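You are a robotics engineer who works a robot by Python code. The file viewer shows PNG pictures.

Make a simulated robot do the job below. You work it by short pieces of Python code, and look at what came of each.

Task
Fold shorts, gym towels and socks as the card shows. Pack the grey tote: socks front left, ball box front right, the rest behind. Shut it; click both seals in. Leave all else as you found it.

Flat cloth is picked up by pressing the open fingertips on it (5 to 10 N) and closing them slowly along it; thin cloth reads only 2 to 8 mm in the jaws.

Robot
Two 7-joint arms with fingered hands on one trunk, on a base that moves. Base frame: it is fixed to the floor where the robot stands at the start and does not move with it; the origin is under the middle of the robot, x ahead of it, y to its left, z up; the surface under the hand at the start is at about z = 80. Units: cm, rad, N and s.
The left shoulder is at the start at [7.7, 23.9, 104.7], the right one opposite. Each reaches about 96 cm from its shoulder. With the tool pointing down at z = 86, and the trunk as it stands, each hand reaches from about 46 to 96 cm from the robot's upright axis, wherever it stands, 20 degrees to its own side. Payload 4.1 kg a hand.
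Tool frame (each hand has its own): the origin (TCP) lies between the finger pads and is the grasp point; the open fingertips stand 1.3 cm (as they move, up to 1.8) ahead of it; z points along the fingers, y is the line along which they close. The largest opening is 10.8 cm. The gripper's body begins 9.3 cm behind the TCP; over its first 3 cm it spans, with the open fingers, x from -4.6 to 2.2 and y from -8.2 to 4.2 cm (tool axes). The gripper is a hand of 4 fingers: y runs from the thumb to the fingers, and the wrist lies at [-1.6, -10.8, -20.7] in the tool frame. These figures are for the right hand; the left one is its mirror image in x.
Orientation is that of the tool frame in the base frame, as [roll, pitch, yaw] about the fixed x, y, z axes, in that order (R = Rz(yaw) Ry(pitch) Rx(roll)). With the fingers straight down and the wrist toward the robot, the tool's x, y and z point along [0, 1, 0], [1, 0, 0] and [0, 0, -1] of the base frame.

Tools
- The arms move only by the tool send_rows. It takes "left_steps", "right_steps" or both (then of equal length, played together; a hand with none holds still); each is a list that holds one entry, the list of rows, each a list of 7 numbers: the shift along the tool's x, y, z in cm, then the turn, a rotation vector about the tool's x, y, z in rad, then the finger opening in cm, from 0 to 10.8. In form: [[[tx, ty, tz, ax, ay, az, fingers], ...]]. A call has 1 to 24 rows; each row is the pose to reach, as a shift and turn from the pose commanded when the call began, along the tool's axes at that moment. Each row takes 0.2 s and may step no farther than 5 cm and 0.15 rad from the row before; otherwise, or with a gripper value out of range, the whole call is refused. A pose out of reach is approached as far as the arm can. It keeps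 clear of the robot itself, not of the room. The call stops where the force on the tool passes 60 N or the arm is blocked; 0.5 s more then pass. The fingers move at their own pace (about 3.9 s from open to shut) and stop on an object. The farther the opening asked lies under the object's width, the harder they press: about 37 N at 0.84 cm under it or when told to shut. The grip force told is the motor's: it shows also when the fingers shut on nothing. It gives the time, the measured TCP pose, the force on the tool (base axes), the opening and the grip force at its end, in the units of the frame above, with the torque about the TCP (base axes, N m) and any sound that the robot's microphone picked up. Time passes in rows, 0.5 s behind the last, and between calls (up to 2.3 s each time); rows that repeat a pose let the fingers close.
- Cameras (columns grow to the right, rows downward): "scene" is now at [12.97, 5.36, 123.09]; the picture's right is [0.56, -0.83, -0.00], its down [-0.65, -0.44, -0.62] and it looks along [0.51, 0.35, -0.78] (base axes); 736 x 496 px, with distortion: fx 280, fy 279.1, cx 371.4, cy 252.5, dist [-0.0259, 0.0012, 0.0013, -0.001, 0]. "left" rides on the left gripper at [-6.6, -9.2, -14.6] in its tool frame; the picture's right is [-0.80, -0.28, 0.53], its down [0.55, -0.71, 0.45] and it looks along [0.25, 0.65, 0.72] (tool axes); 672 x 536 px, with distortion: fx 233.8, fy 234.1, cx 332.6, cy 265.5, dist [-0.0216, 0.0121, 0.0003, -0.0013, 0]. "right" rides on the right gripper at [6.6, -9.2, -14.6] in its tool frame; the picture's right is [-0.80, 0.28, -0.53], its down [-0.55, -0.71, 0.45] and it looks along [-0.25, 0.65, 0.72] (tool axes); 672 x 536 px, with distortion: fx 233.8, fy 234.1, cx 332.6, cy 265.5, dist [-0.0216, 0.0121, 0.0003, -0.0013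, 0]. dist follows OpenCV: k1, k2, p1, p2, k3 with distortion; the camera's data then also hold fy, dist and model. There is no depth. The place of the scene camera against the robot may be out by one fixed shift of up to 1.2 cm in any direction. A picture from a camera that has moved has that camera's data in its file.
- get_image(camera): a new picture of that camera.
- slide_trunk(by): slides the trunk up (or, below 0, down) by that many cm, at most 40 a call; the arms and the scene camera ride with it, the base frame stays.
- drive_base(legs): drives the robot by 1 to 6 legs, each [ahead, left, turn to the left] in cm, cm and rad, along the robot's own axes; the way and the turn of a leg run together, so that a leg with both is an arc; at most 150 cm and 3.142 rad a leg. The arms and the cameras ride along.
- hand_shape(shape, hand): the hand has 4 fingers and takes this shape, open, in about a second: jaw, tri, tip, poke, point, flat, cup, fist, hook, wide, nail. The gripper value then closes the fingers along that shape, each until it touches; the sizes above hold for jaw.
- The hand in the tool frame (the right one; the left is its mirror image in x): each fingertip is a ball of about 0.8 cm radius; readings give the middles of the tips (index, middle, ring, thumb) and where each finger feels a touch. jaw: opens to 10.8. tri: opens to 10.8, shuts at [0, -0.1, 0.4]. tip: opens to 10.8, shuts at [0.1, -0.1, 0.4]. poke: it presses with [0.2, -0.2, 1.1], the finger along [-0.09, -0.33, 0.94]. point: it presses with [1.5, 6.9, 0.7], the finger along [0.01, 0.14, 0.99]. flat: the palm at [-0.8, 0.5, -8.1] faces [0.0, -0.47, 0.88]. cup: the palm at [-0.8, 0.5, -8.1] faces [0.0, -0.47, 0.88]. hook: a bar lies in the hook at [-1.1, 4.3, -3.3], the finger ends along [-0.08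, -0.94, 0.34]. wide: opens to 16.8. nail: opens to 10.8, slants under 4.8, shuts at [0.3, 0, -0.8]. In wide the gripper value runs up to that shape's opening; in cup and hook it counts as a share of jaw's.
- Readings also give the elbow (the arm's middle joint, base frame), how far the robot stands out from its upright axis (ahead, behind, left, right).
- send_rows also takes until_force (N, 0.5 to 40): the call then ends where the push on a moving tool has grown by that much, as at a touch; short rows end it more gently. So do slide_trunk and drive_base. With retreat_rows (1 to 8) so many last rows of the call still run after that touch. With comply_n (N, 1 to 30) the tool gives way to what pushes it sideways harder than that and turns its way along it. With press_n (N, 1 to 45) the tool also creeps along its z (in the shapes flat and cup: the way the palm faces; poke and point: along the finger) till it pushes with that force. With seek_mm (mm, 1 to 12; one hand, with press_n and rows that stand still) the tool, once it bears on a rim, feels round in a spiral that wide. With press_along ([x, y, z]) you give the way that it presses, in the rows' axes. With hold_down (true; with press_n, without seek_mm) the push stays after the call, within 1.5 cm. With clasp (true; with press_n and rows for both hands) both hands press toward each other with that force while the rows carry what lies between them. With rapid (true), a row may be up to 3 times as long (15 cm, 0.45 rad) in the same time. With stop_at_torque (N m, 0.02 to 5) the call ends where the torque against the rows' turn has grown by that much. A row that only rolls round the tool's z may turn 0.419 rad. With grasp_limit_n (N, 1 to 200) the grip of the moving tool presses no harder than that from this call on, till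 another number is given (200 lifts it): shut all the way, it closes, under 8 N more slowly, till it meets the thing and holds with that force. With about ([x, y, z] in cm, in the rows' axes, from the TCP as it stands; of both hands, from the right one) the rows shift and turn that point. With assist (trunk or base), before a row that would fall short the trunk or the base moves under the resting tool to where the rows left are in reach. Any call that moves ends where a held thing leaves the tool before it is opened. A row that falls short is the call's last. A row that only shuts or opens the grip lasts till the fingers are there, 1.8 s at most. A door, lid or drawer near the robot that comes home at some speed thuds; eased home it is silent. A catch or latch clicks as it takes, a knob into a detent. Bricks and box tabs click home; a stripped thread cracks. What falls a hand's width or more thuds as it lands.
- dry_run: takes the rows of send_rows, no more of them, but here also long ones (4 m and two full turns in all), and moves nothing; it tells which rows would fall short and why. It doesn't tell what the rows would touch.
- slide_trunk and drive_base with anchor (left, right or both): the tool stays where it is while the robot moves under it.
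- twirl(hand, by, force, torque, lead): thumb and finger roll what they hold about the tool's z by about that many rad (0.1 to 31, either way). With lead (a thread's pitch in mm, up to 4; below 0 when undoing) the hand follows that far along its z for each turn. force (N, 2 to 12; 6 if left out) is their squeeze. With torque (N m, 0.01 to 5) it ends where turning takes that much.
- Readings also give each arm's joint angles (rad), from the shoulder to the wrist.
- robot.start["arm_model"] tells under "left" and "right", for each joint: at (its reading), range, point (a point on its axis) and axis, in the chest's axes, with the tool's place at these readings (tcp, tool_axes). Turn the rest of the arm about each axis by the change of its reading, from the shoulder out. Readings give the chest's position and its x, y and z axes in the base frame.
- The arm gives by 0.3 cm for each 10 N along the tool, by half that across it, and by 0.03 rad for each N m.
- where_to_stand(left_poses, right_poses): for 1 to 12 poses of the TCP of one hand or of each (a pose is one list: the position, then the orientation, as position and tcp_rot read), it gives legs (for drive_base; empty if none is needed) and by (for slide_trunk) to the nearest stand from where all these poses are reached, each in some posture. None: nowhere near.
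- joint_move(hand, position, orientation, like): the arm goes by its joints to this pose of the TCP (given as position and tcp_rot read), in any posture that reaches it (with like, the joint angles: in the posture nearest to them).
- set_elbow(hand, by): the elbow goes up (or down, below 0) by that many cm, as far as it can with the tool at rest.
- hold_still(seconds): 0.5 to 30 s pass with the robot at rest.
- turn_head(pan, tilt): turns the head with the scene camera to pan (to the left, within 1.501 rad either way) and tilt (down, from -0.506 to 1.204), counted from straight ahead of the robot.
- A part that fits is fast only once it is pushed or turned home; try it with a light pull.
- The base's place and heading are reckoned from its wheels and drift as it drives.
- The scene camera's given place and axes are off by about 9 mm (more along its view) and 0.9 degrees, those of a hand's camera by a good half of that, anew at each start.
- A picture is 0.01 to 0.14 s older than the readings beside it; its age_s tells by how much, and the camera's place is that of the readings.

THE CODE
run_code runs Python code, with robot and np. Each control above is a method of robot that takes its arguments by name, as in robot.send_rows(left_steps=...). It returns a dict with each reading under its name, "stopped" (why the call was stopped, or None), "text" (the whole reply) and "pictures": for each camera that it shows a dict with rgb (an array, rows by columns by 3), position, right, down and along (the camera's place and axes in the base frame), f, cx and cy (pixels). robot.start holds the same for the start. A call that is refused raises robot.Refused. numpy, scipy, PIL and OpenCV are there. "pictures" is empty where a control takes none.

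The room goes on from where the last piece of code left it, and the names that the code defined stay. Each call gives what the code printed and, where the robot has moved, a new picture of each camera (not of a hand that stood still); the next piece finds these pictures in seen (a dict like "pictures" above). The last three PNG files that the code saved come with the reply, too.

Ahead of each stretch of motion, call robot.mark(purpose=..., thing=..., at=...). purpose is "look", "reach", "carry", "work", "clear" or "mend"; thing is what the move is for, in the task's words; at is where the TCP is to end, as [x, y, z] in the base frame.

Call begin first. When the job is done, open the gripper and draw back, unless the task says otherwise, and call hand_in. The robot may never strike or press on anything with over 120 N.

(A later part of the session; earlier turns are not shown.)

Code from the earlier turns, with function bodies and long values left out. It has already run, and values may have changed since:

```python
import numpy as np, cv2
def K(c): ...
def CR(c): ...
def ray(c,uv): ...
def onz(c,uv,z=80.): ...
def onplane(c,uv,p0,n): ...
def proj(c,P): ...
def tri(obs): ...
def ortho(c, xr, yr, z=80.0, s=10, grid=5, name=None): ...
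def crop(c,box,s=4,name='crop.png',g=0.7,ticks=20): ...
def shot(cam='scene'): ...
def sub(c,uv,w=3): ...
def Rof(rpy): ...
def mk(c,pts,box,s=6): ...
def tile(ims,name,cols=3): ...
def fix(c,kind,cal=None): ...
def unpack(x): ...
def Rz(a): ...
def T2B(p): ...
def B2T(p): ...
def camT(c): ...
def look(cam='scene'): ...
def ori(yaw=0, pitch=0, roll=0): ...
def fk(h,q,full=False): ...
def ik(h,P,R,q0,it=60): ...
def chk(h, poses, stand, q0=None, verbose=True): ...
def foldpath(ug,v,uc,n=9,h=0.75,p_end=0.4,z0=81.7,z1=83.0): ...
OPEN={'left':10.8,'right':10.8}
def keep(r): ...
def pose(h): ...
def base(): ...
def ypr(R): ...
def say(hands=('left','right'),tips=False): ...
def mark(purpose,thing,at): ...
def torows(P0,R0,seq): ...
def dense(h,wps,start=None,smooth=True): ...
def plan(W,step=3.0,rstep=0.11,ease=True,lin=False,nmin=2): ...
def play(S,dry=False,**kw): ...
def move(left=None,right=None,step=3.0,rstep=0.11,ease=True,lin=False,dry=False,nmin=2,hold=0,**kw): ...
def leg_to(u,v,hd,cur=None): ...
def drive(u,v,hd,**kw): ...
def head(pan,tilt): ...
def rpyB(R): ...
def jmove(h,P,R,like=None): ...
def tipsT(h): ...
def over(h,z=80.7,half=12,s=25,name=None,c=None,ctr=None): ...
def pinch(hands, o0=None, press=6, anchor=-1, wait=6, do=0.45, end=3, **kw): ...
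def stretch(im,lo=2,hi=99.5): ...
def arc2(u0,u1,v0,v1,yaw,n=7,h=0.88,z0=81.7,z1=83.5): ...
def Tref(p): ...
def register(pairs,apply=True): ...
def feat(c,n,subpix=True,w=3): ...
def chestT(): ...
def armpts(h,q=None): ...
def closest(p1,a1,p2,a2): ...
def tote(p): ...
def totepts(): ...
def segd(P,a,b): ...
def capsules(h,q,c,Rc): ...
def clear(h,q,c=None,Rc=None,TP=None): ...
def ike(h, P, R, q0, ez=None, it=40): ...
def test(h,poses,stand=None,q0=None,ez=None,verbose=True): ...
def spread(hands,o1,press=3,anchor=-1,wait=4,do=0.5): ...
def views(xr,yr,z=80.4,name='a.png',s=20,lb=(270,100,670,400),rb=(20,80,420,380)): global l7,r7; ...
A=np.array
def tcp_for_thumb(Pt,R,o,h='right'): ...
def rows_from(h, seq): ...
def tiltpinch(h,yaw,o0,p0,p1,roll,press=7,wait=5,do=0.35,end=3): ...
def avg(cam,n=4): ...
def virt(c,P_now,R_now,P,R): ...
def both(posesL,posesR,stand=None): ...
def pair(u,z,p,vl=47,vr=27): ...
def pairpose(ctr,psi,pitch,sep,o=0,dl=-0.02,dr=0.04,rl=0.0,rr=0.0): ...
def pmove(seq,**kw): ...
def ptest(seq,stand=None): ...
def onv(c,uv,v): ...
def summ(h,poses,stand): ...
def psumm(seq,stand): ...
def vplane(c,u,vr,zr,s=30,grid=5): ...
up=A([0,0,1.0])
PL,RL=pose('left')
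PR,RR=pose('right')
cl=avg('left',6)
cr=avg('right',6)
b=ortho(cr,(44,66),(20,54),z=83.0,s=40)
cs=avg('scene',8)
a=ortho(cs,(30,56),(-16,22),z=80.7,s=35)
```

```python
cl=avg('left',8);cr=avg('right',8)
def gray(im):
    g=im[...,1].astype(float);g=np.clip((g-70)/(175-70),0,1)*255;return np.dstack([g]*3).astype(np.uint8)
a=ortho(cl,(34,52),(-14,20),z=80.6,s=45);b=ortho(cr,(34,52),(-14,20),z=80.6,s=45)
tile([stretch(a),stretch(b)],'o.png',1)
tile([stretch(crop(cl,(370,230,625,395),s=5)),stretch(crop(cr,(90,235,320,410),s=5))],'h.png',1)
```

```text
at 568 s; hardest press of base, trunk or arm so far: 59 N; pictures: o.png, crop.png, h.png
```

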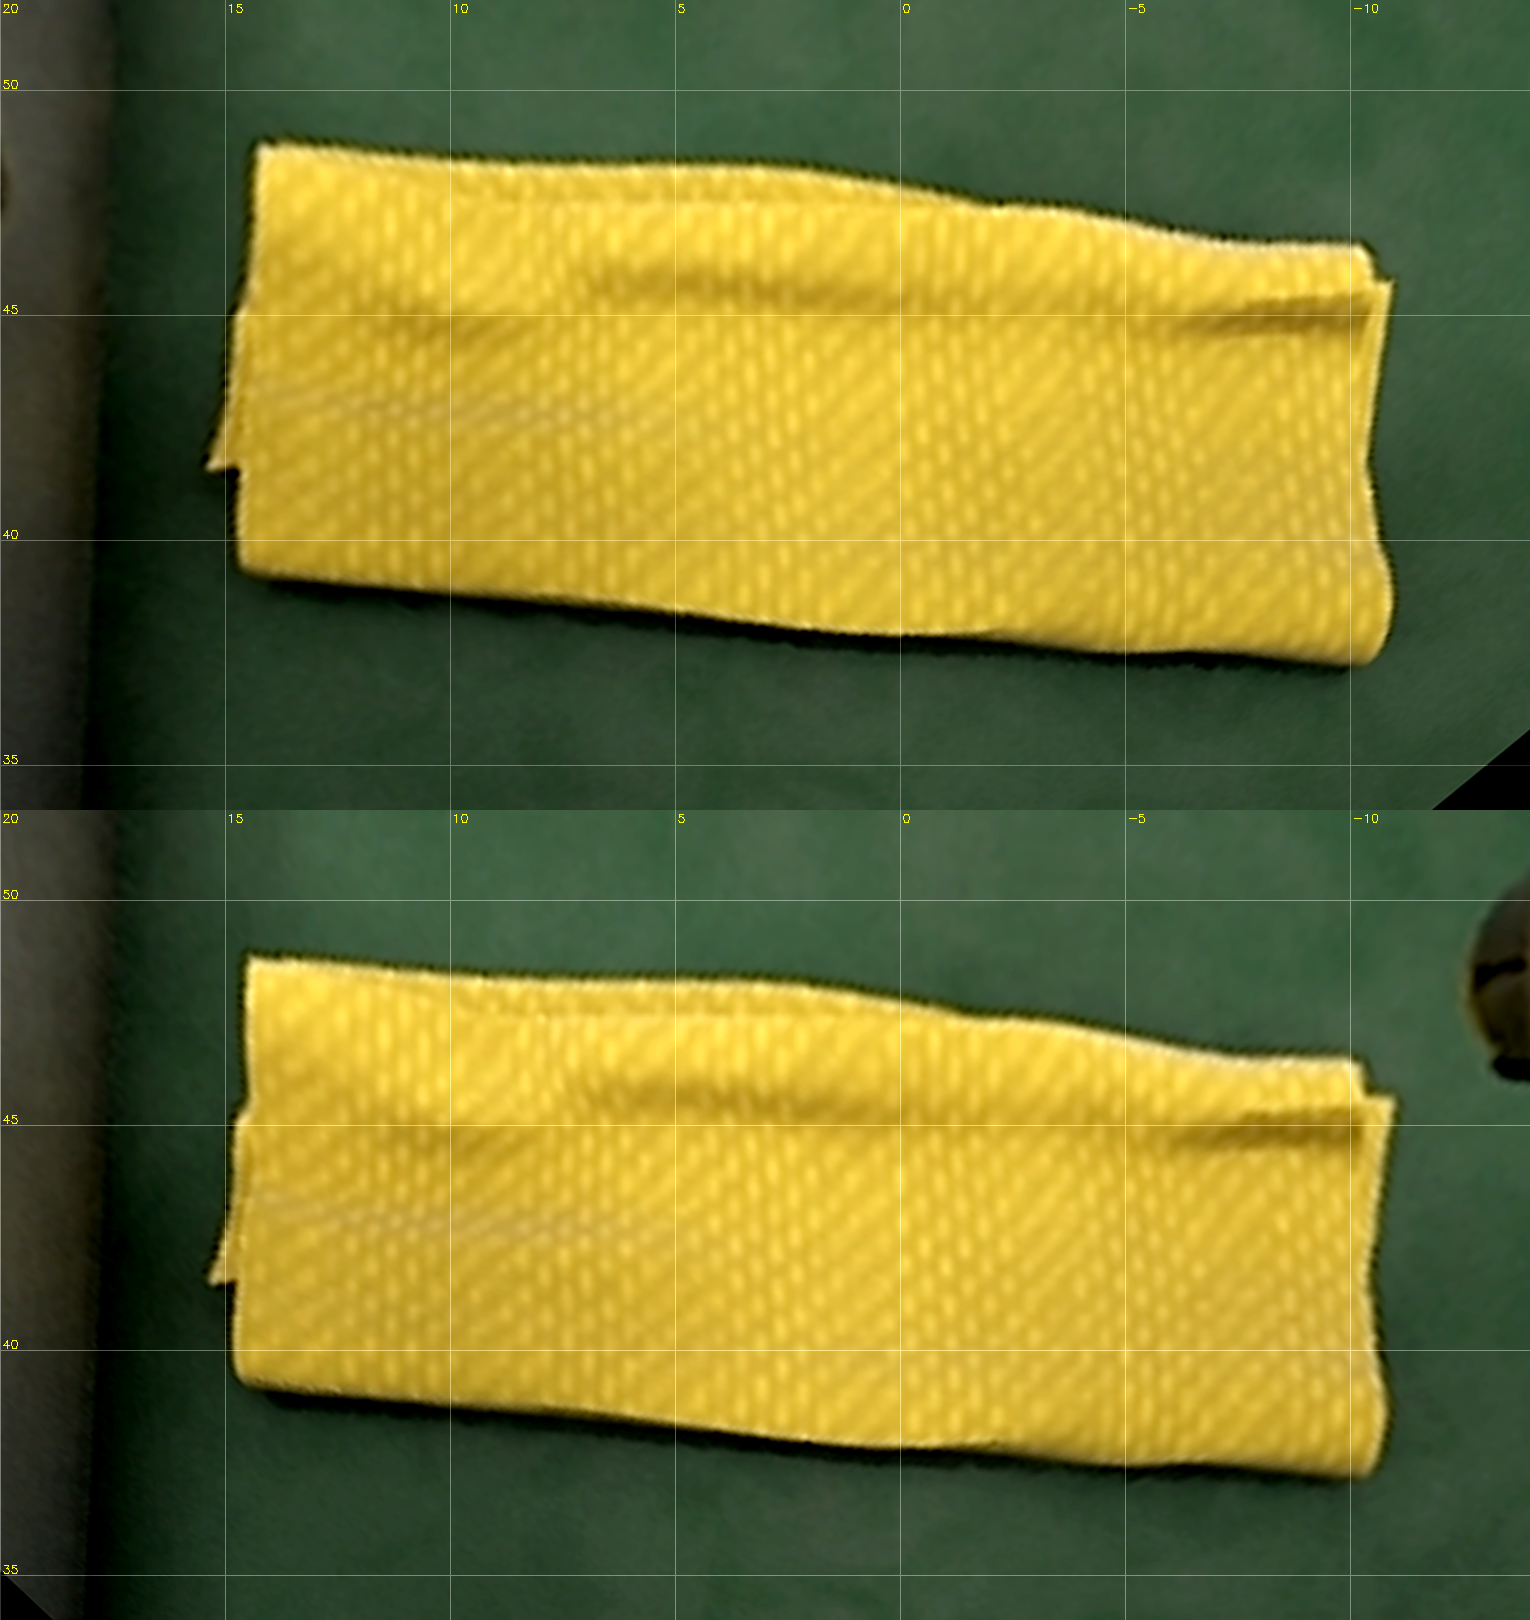

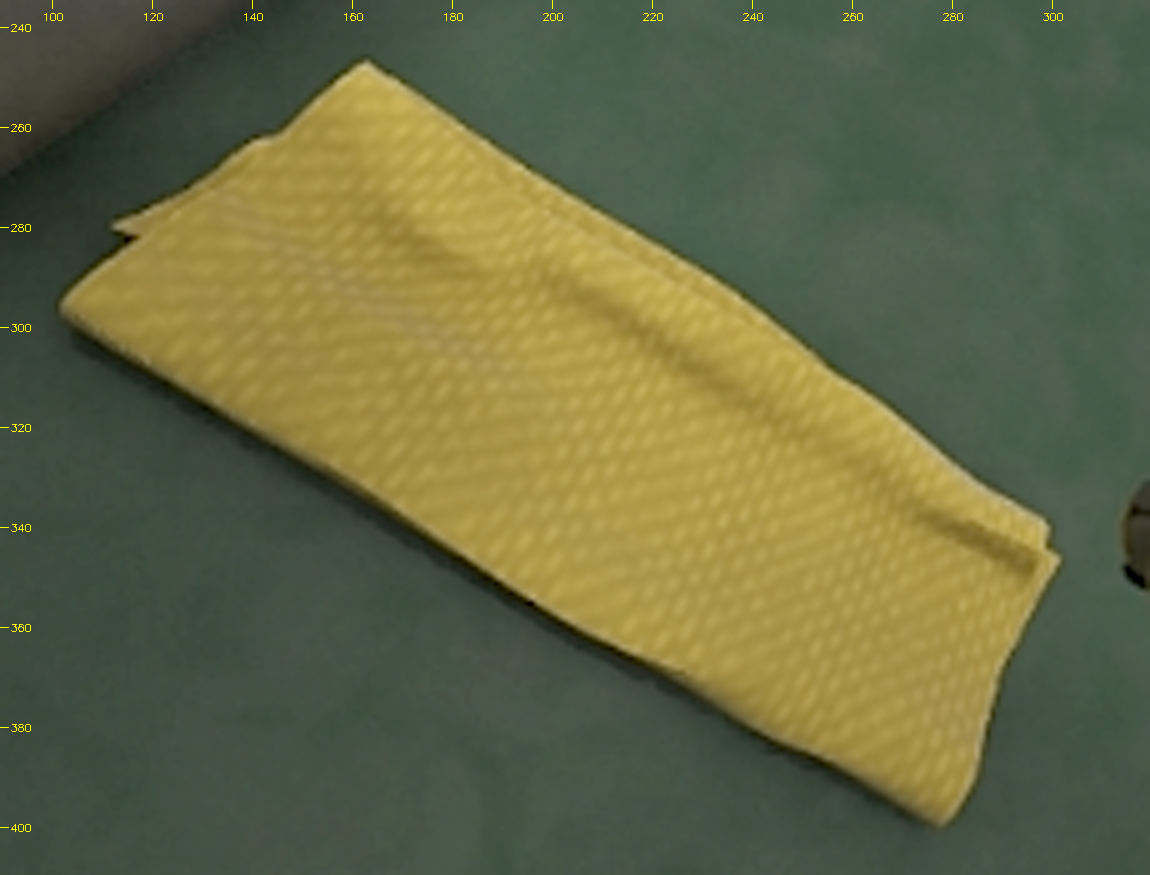

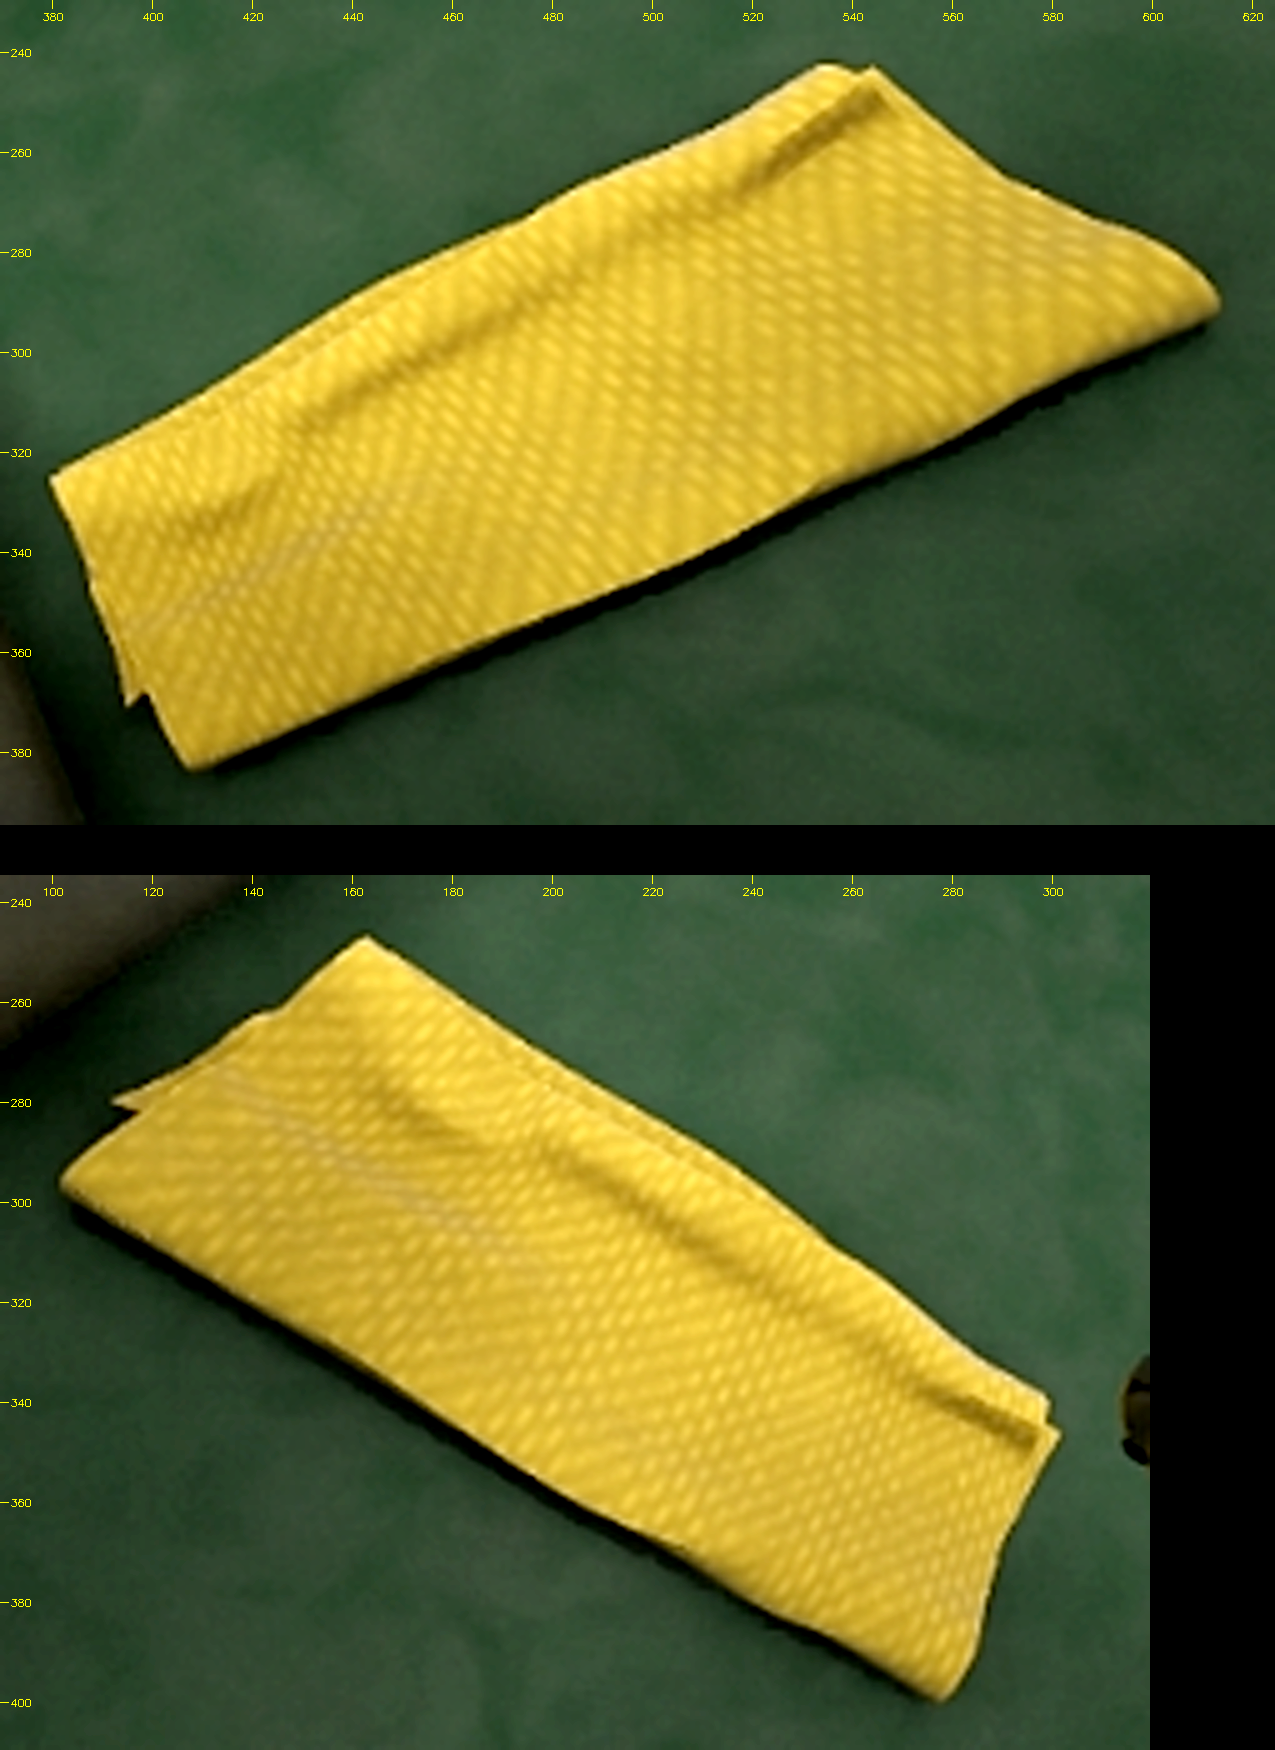

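```python
def tcp_for_fingers(Pt,R,o): return A(Pt,float)-R@A([0,(max(o,0.3)+1.6)/2,0.4])
oL,oR=2.6,3.0
RLh=ori(-0.06,-0.03,-0.05);RRh=ori(-0.06,-0.03,0.06)
PLh=tcp_for_fingers([49.35,9.2,81.0],RLh,oL);PRh=tcp_for_fingers([47.65,-7.6,81.0],RRh,oR)
print(PLh,PRh)
test('left',[(PLh,RLh),(PLh+[0.9,0,-0.2],RLh)]);test('right',[(PRh,RRh)])
test('left',[(PLh,RLh),(PLh+[0.9,0,-0.2],RLh)],stand=(-18.8,2.63,0,142))
RL0=ori(-0.06,-0.03,0.0);test('left',[(PLh,RL0),(PLh+[0.9,0,-0.2],RL0)])
```

```text
[47.27  9.35 81.46] [45.37 -7.49 81.47]
left [47.27  9.35 81.46] err 0.0 margin 0.81 j1 elbow [ 14.  36. 109.] clear fore 1.7 fore 1.7
left [48.17  9.35 81.26] err 0.0 margin 0.80 j1 elbow [ 14.  36. 109.] clear fore 1.5 fore 1.5
right [45.37 -7.49 81.47] err 0.0 margin 0.87 j1 elbow [ 12. -34. 108.] clear palm 5.1 fore 14.2
left [47.27  9.35 81.46] err 0.0 margin 0.73 j1 elbow [ 13.  33. 113.] clear palm 2.1 fore 2.6
left [48.17  9.35 81.26] err 0.0 margin 0.71 j1 elbow [ 13.  33. 113.] clear palm 1.9 fore 2.5
left [47.27  9.35 81.46] err 0.0 margin 0.80 j1 elbow [ 14.  36. 109.] clear fore 2.1 fore 2.1
left [48.17  9.35 81.26] err 0.0 margin 0.79 j1 elbow [ 15.  35. 109.] clear fore 1.8 fore 1.8
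at 568 s; hardest press of base, trunk or arm so far: 59 N; pictures: none, as the robot has not moved
```

```python
mark('reach','yellow gym towel',(PLh+PRh)/2)
res=keep(robot.slide_trunk(by=5.8,anchor='both'))
RLh=ori(-0.06,-0.03,-0.02);RRh=ori(-0.06,-0.03,0.06)
PLh=tcp_for_fingers([49.35,9.1,81.0],RLh,oL);PRh=tcp_for_fingers([47.65,-7.6,81.0],RRh,oR)
test('left',[(PLh,RLh),(PLh+[0.9,0,-0.2],RLh)])
res=move(left=[(PLh+up*12+[-1.5,0,0],RLh,oL),(PLh+up*2.0,RLh,oL)],right=[(PRh+up*12+[-1.5,0,0],RRh,oR),(PRh+up*2.0,RRh,oR)],step=2.5)
say(tips=True)
cl=avg('left',3);cr=avg('right',3)
a=ortho(cl,(34,54),(-14,20),z=80.6,s=40);b=ortho(cr,(34,54),(-14,20),z=80.6,s=40)
tile([stretch(a),stretch(b)],'o.png',1)
```

```text
left [47.27  9.23 81.46] err 0.0 margin 0.74 j1 elbow [ 13.  33. 113.] clear palm 2.5 fore 2.8
left [48.17  9.23 81.26] err 0.0 margin 0.72 j1 elbow [ 14.  33. 113.] clear palm 2.3 fore 2.7
t 572.0 stopped None base [-18.81   2.61  -0.   142.14]
  left [47.24  9.18 83.51] ypr [-0.06 -0.03 -0.02] open 2.73 grip 0.1 F [-1.9 -2.  -0.4] q [ 0.62  0.36 -1.14  1.26  0.15 -0.94  1.22] elb [ 13.  34. 113.]
    tips [[-0.8, 2.15, 0.37], [0.95, 2.07, 0.4], [2.88, 2.21, -0.04], [0.12, -2.01, 0.3]]
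  right [45.3  -7.5  83.47] ypr [-0.06 -0.03  0.06] open 2.81 grip 0.0 F [0.4 0.8 1. ] q [ 0.58  0.42 -1.15  1.35  0.12 -0.99  1.35] elb [ 11. -32. 113.]
    tips [[0.81, 2.33, 0.46], [-0.93, 2.14, 0.42], [-2.72, 2.28, 0.02], [-0.12, -2.28, 0.35]]
  >> left joints allow a turn about the tool's z of: [0.873, -0.524]
  >> right joints allow a turn about the tool's z of: [0.698, -1.047]
  >> hardest press of base, trunk or arm so far: 59 N
  >> stops so far: 2
at 572 s; hardest press of base, trunk or arm so far: 59 N; pictures: scene, right, left, o.png
```

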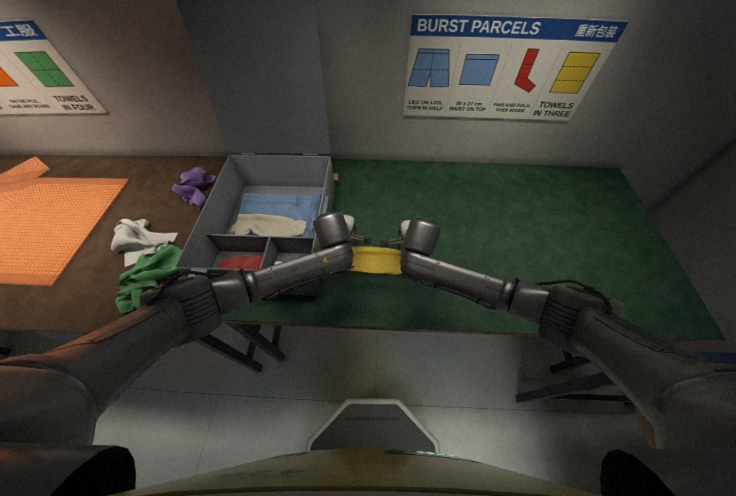

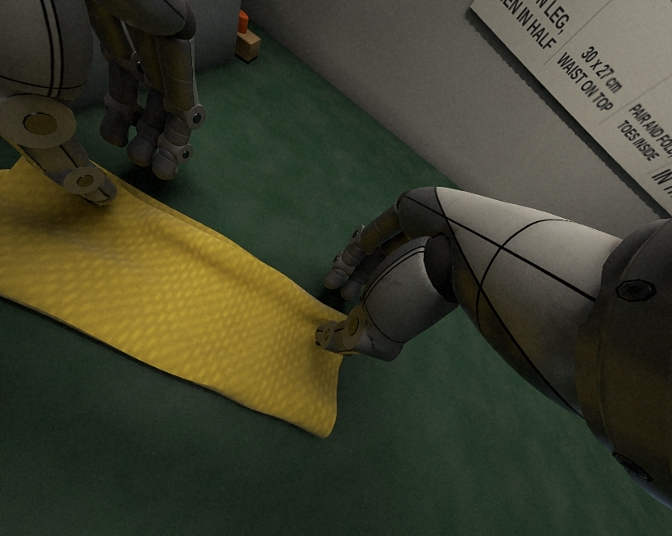

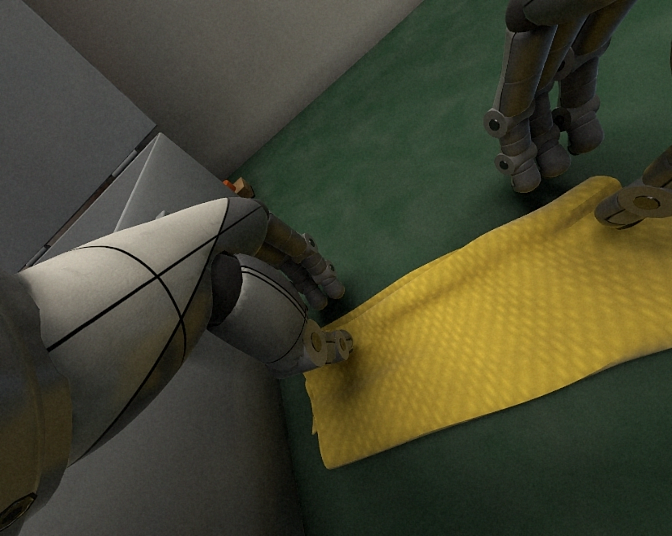

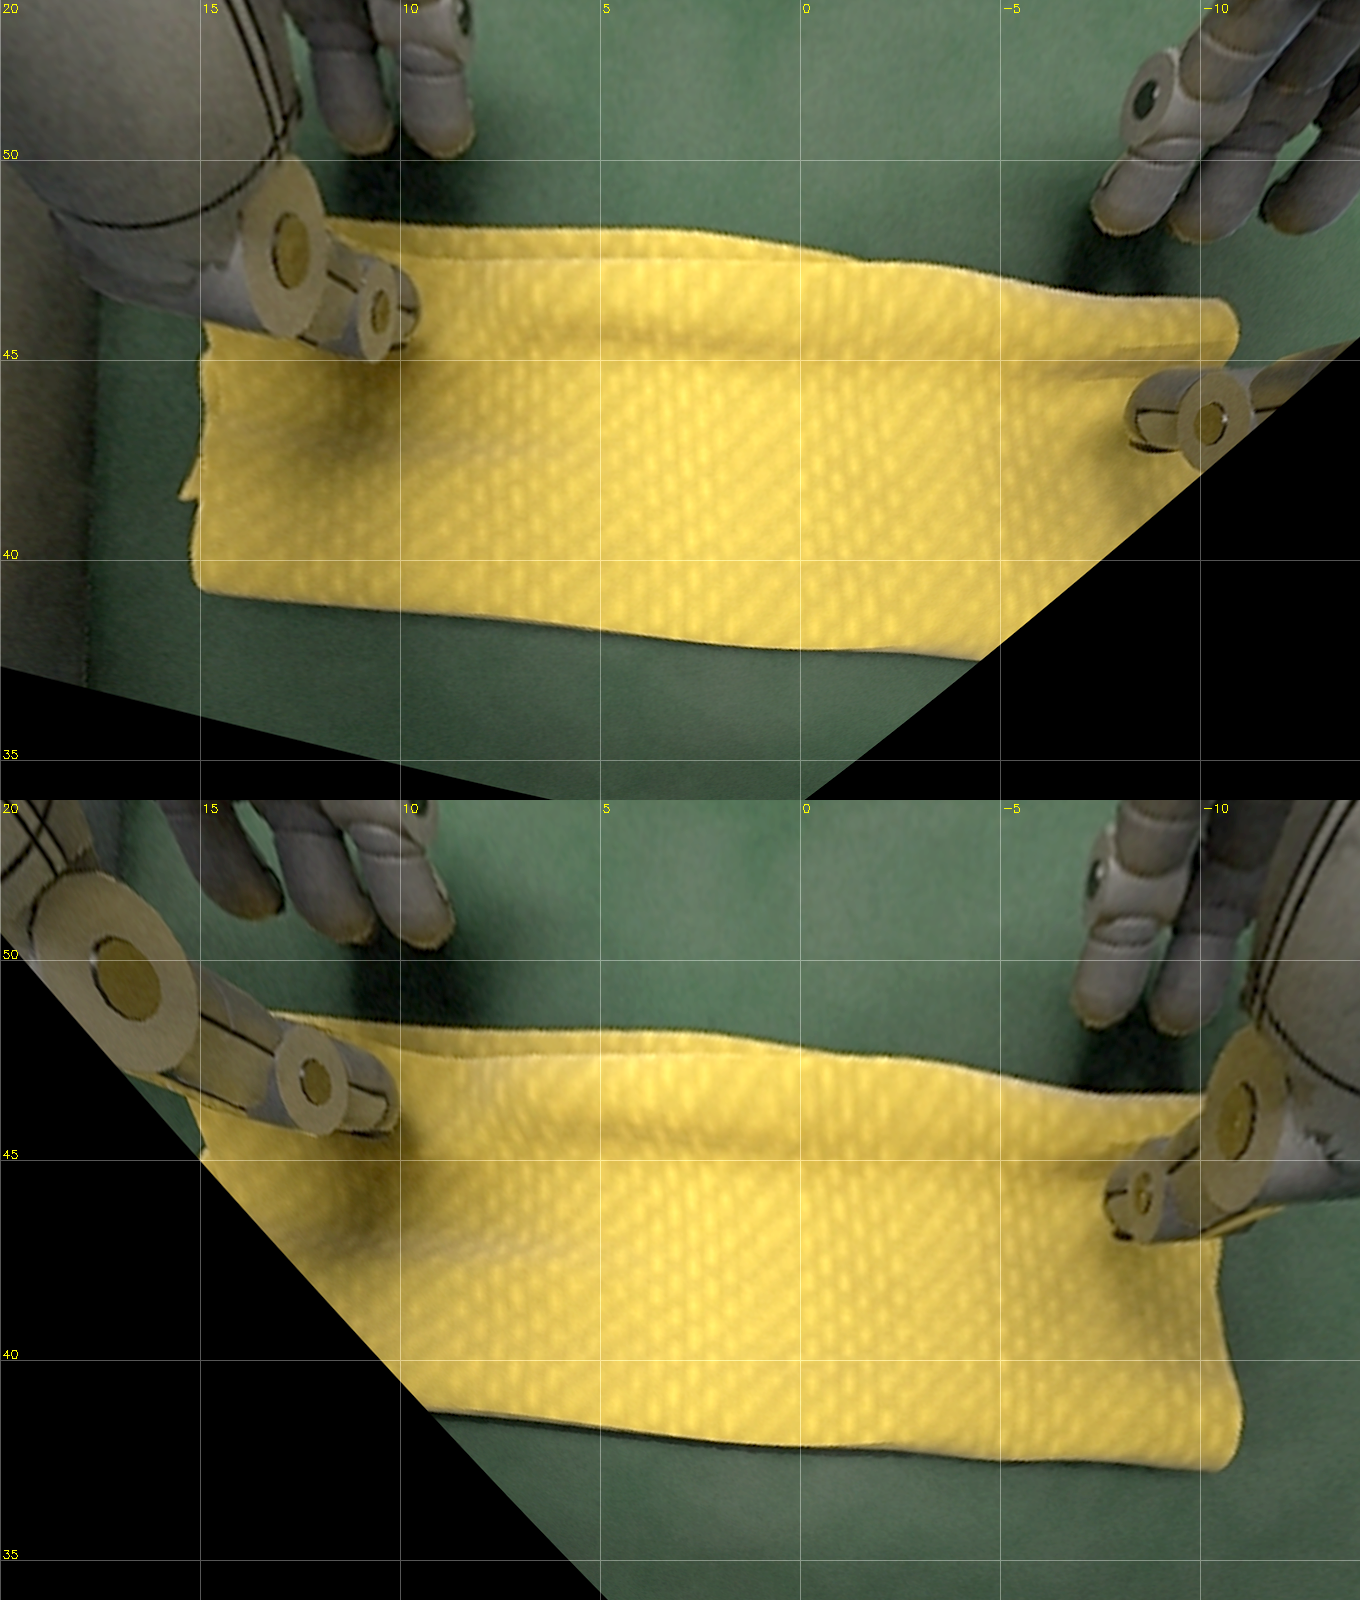

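```python
mark('work','yellow gym towel',(PLh+PRh)/2+A([1,0,0]))
res=move(left=[(PLh+up*0.1,RLh,oL)],right=[(PRh+up*0.1,RRh,oR)],step=0.8)
def frows(o0,n=7,wait=5,end=4):
    rows=[[0,0,0,0,0,0,o0]]*wait
    for o in np.linspace(o0,1.25,n)[1:]: rows.append([0,float((o0-o)/2),0,0,0,0,float(o)])
    return rows+[[0,float((o0-0.7)/2),0,0,0,0,0.0]]*end
res=robot.send_rows(left_steps=[frows(oL,6,6)],right_steps=[frows(oR,6,6)],press_n=7);keep(res)
OPEN['left']=0;OPEN['right']=0
say(tips=True)
cl=avg('left',2);cr=avg('right',2)
tile([stretch(crop(cl,(280,150,672,470),s=3)),stretch(crop(cr,(0,100,400,420),s=3))],'h.png',1)
```

```text
t 576.8 stopped None base [-18.81   2.61  -0.   142.14]
  left [48.36  9.26 81.25] ypr [-0.06 -0.03 -0.02] open 0.65 grip 36.3 F [-1.7  0.3  9. ] q [ 0.64  0.3  -1.15  1.11  0.15 -0.85  1.21] elb [ 13.  32. 113.]
    tips [[-0.96, 1.26, 0.33], [0.98, 0.9, 0.37], [2.71, 0.73, 0.07], [-0.32, -0.05, -0.19]]
  right [46.51 -7.47 81.37] ypr [-0.06 -0.02  0.06] open 0.57 grip 36.7 F [-1.8  0.2  7.7] q [ 0.59  0.37 -1.15  1.22  0.1  -0.9   1.35] elb [ 11. -31. 113.]
    tips [[0.97, 1.33, 0.41], [-1.25, 0.86, 0.35], [-2.77, 0.4, 0.0], [0.29, 0.19, -0.25]]
  >> left_mean force: [-3.32, -1.38, 8.5]
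  >> left_touch: [[-0.59, 1.33, 1.19], -, -, -]
  >> right_mean force: [-1.75, 0.21, 8.98]
  >> left joints allow a turn about the tool's z of: [0.698, -0.524]
  >> right joints allow a turn about the tool's z of: [0.698, -1.571]
  >> hardest press of base, trunk or arm so far: 59 N
  >> stops so far: 2
at 577 s; hardest press of base, trunk or arm so far: 59 N; pictures: scene, right, left, crop.png, h.png
```

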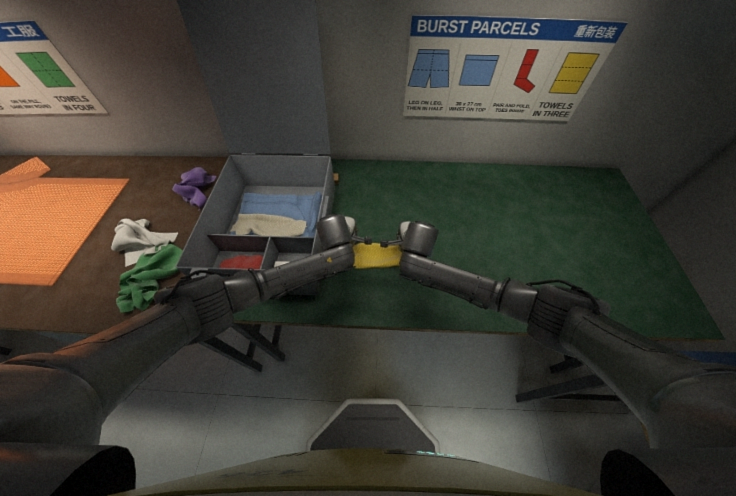

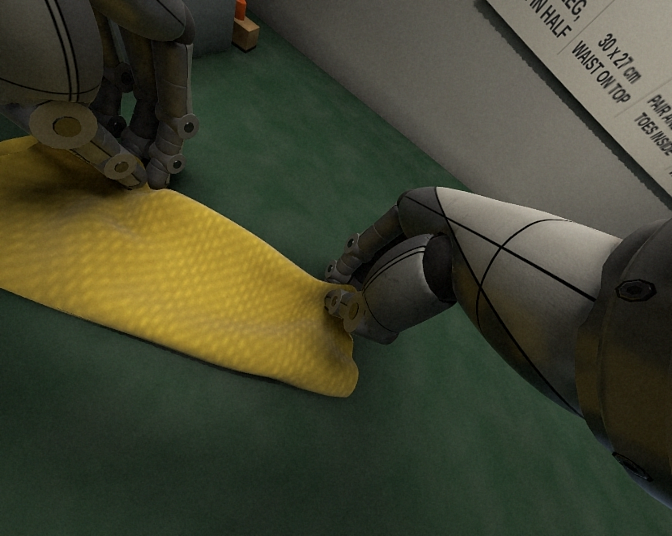

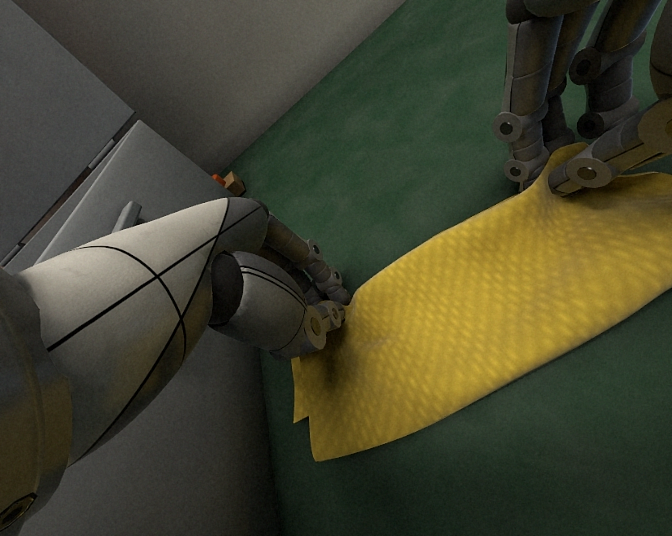

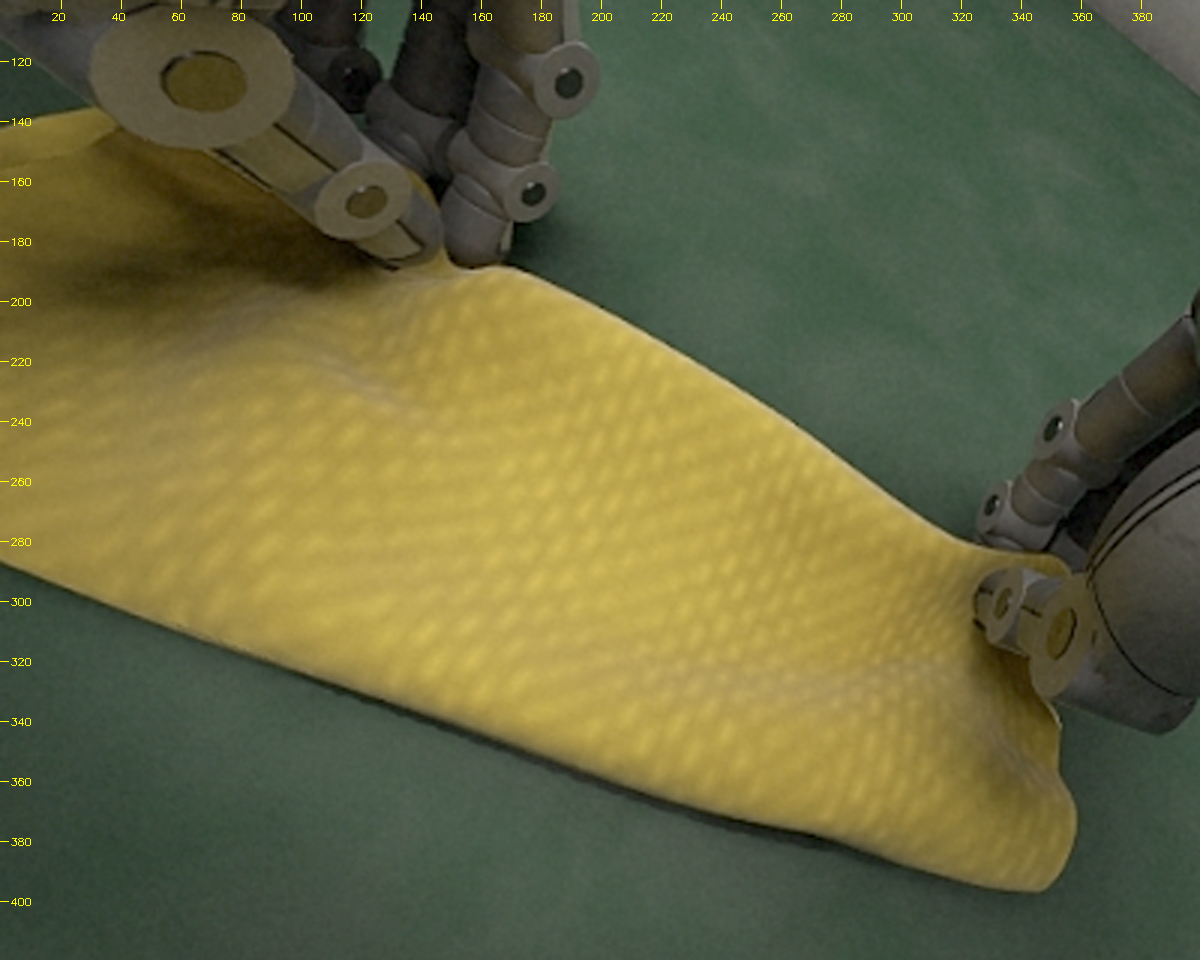

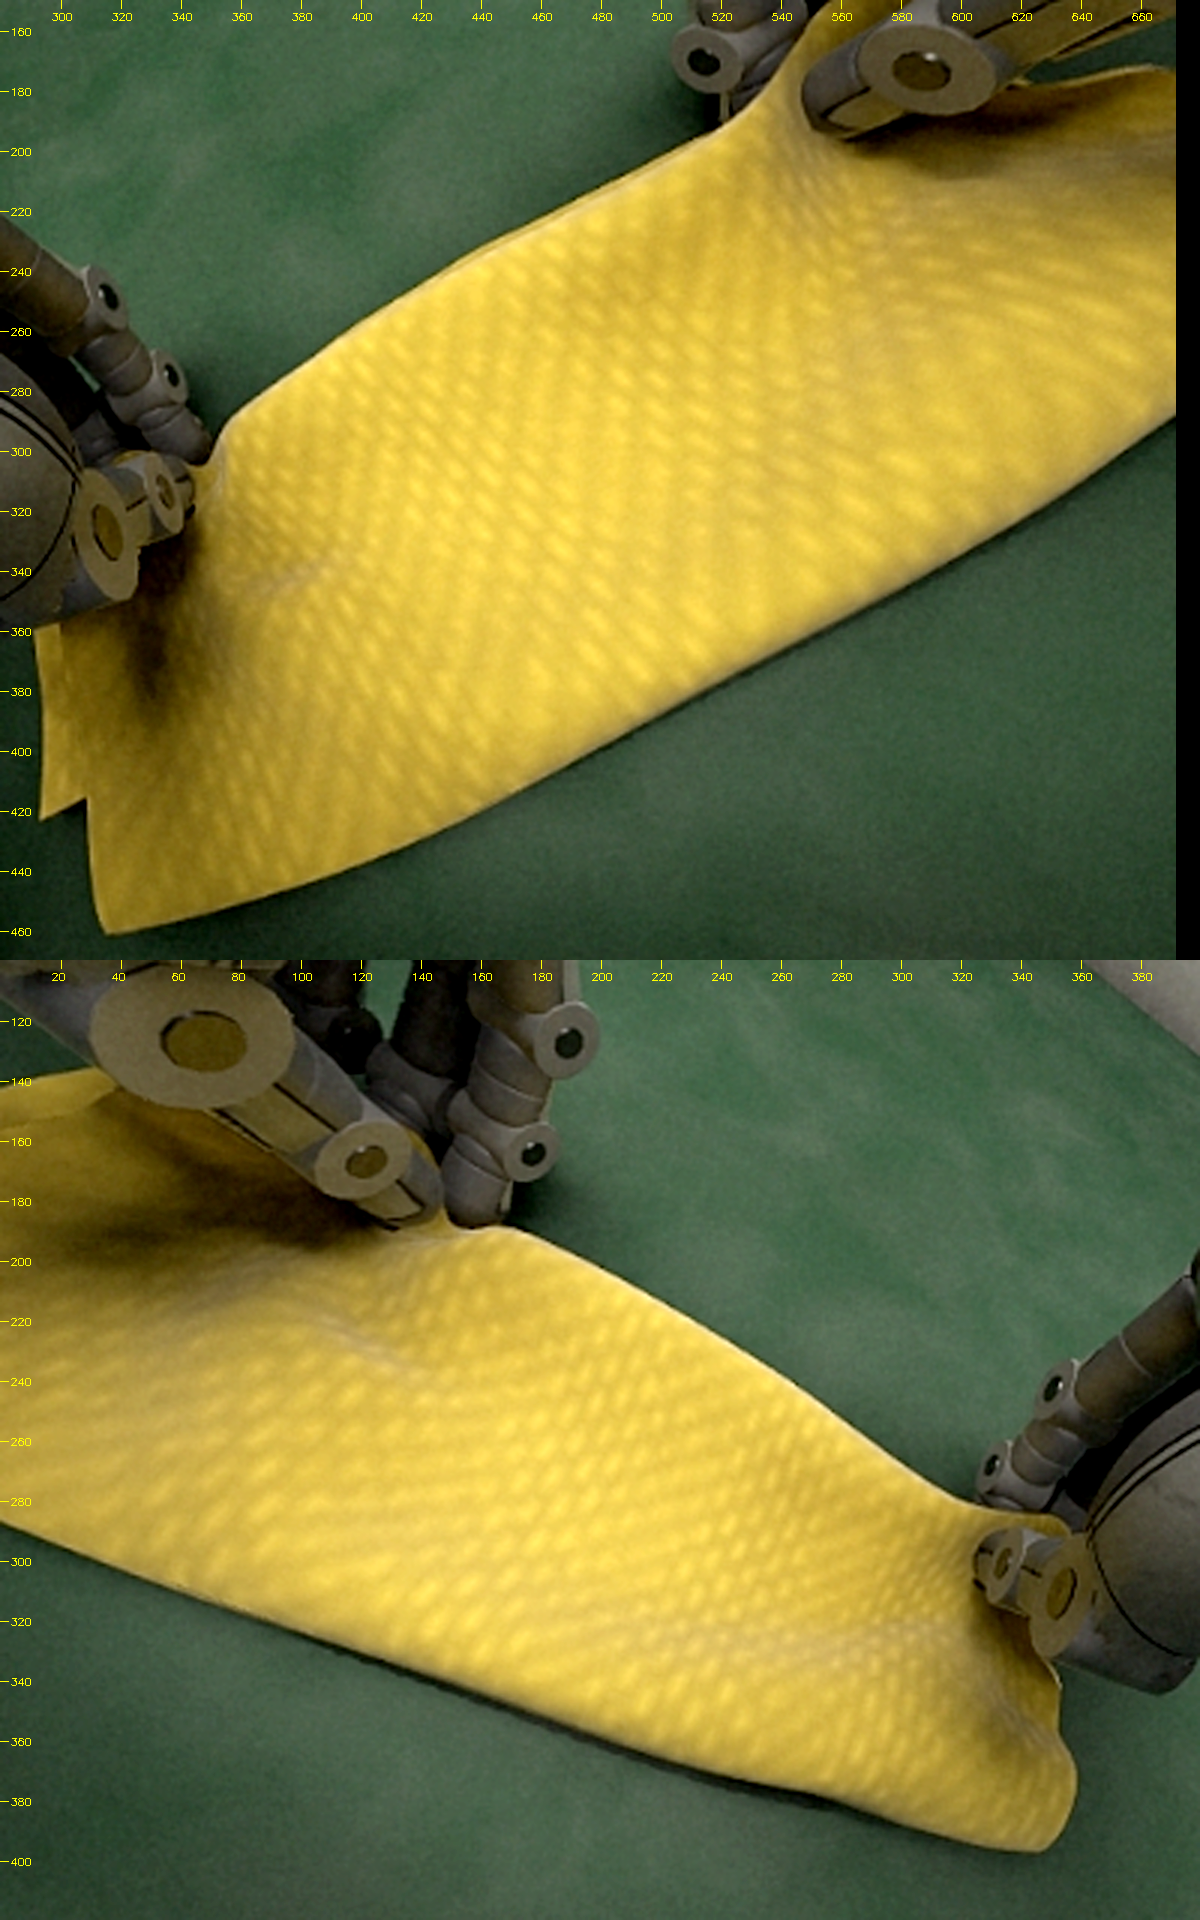

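```python
PL,RL=pose('left');PR,RR=pose('right')
mark('carry','yellow gym towel',(PL+PR)/2+A([-2,0,6.5]))
res=move(left=[(PL+[-0.2,0,2.5],RLh,0),(PL+[-2,0,6.5],RLh,0)],right=[(PR+[-0.2,0,2.5],RRh,0),(PR+[-2,0,6.5],RRh,0)],step=1.0)
say(tips=True)
cl=avg('left',2);cr=avg('right',2)
tile([stretch(crop(cl,(260,120,672,450),s=3)),stretch(crop(cr,(0,100,400,430),s=3))],'h.png',1)
```

```text
t 579.6 stopped None base [-18.81   2.61  -0.   142.16]
  left [46.3   9.2  87.32] ypr [-0.06 -0.03 -0.02] open 0.16 grip 37.1 F [-2.6 -2.9 -1.3] q [ 0.62  0.4  -1.1   1.42  0.17 -1.07  1.19] elb [ 13.  36. 114.]
    tips [[-0.98, 1.28, 0.5], [1.25, 0.38, 0.14], [2.66, 0.33, 0.02], [-0.32, 0.06, -0.08]]
  right [44.63 -7.58 87.57] ypr [-0.06 -0.04  0.06] open 0.0 grip 36.8 F [ 1.4  0.5 -0.2] q [ 0.59  0.47 -1.12  1.51  0.15 -1.1   1.33] elb [ 11. -34. 114.]
    tips [[1.16, 1.48, 0.59], [-1.02, 0.34, 0.17], [-2.82, 0.07, 0.02], [0.4, 0.52, -0.15]]
  >> left joints allow a turn about the tool's z of: [0.873, -0.524]
  >> right joints allow a turn about the tool's z of: [0.524, -1.047]
  >> hardest press of base, trunk or arm so far: 59 N
  >> stops so far: 2
at 580 s; hardest press of base, trunk or arm so far: 59 N; pictures: scene, right, left, crop.png, h.png
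```

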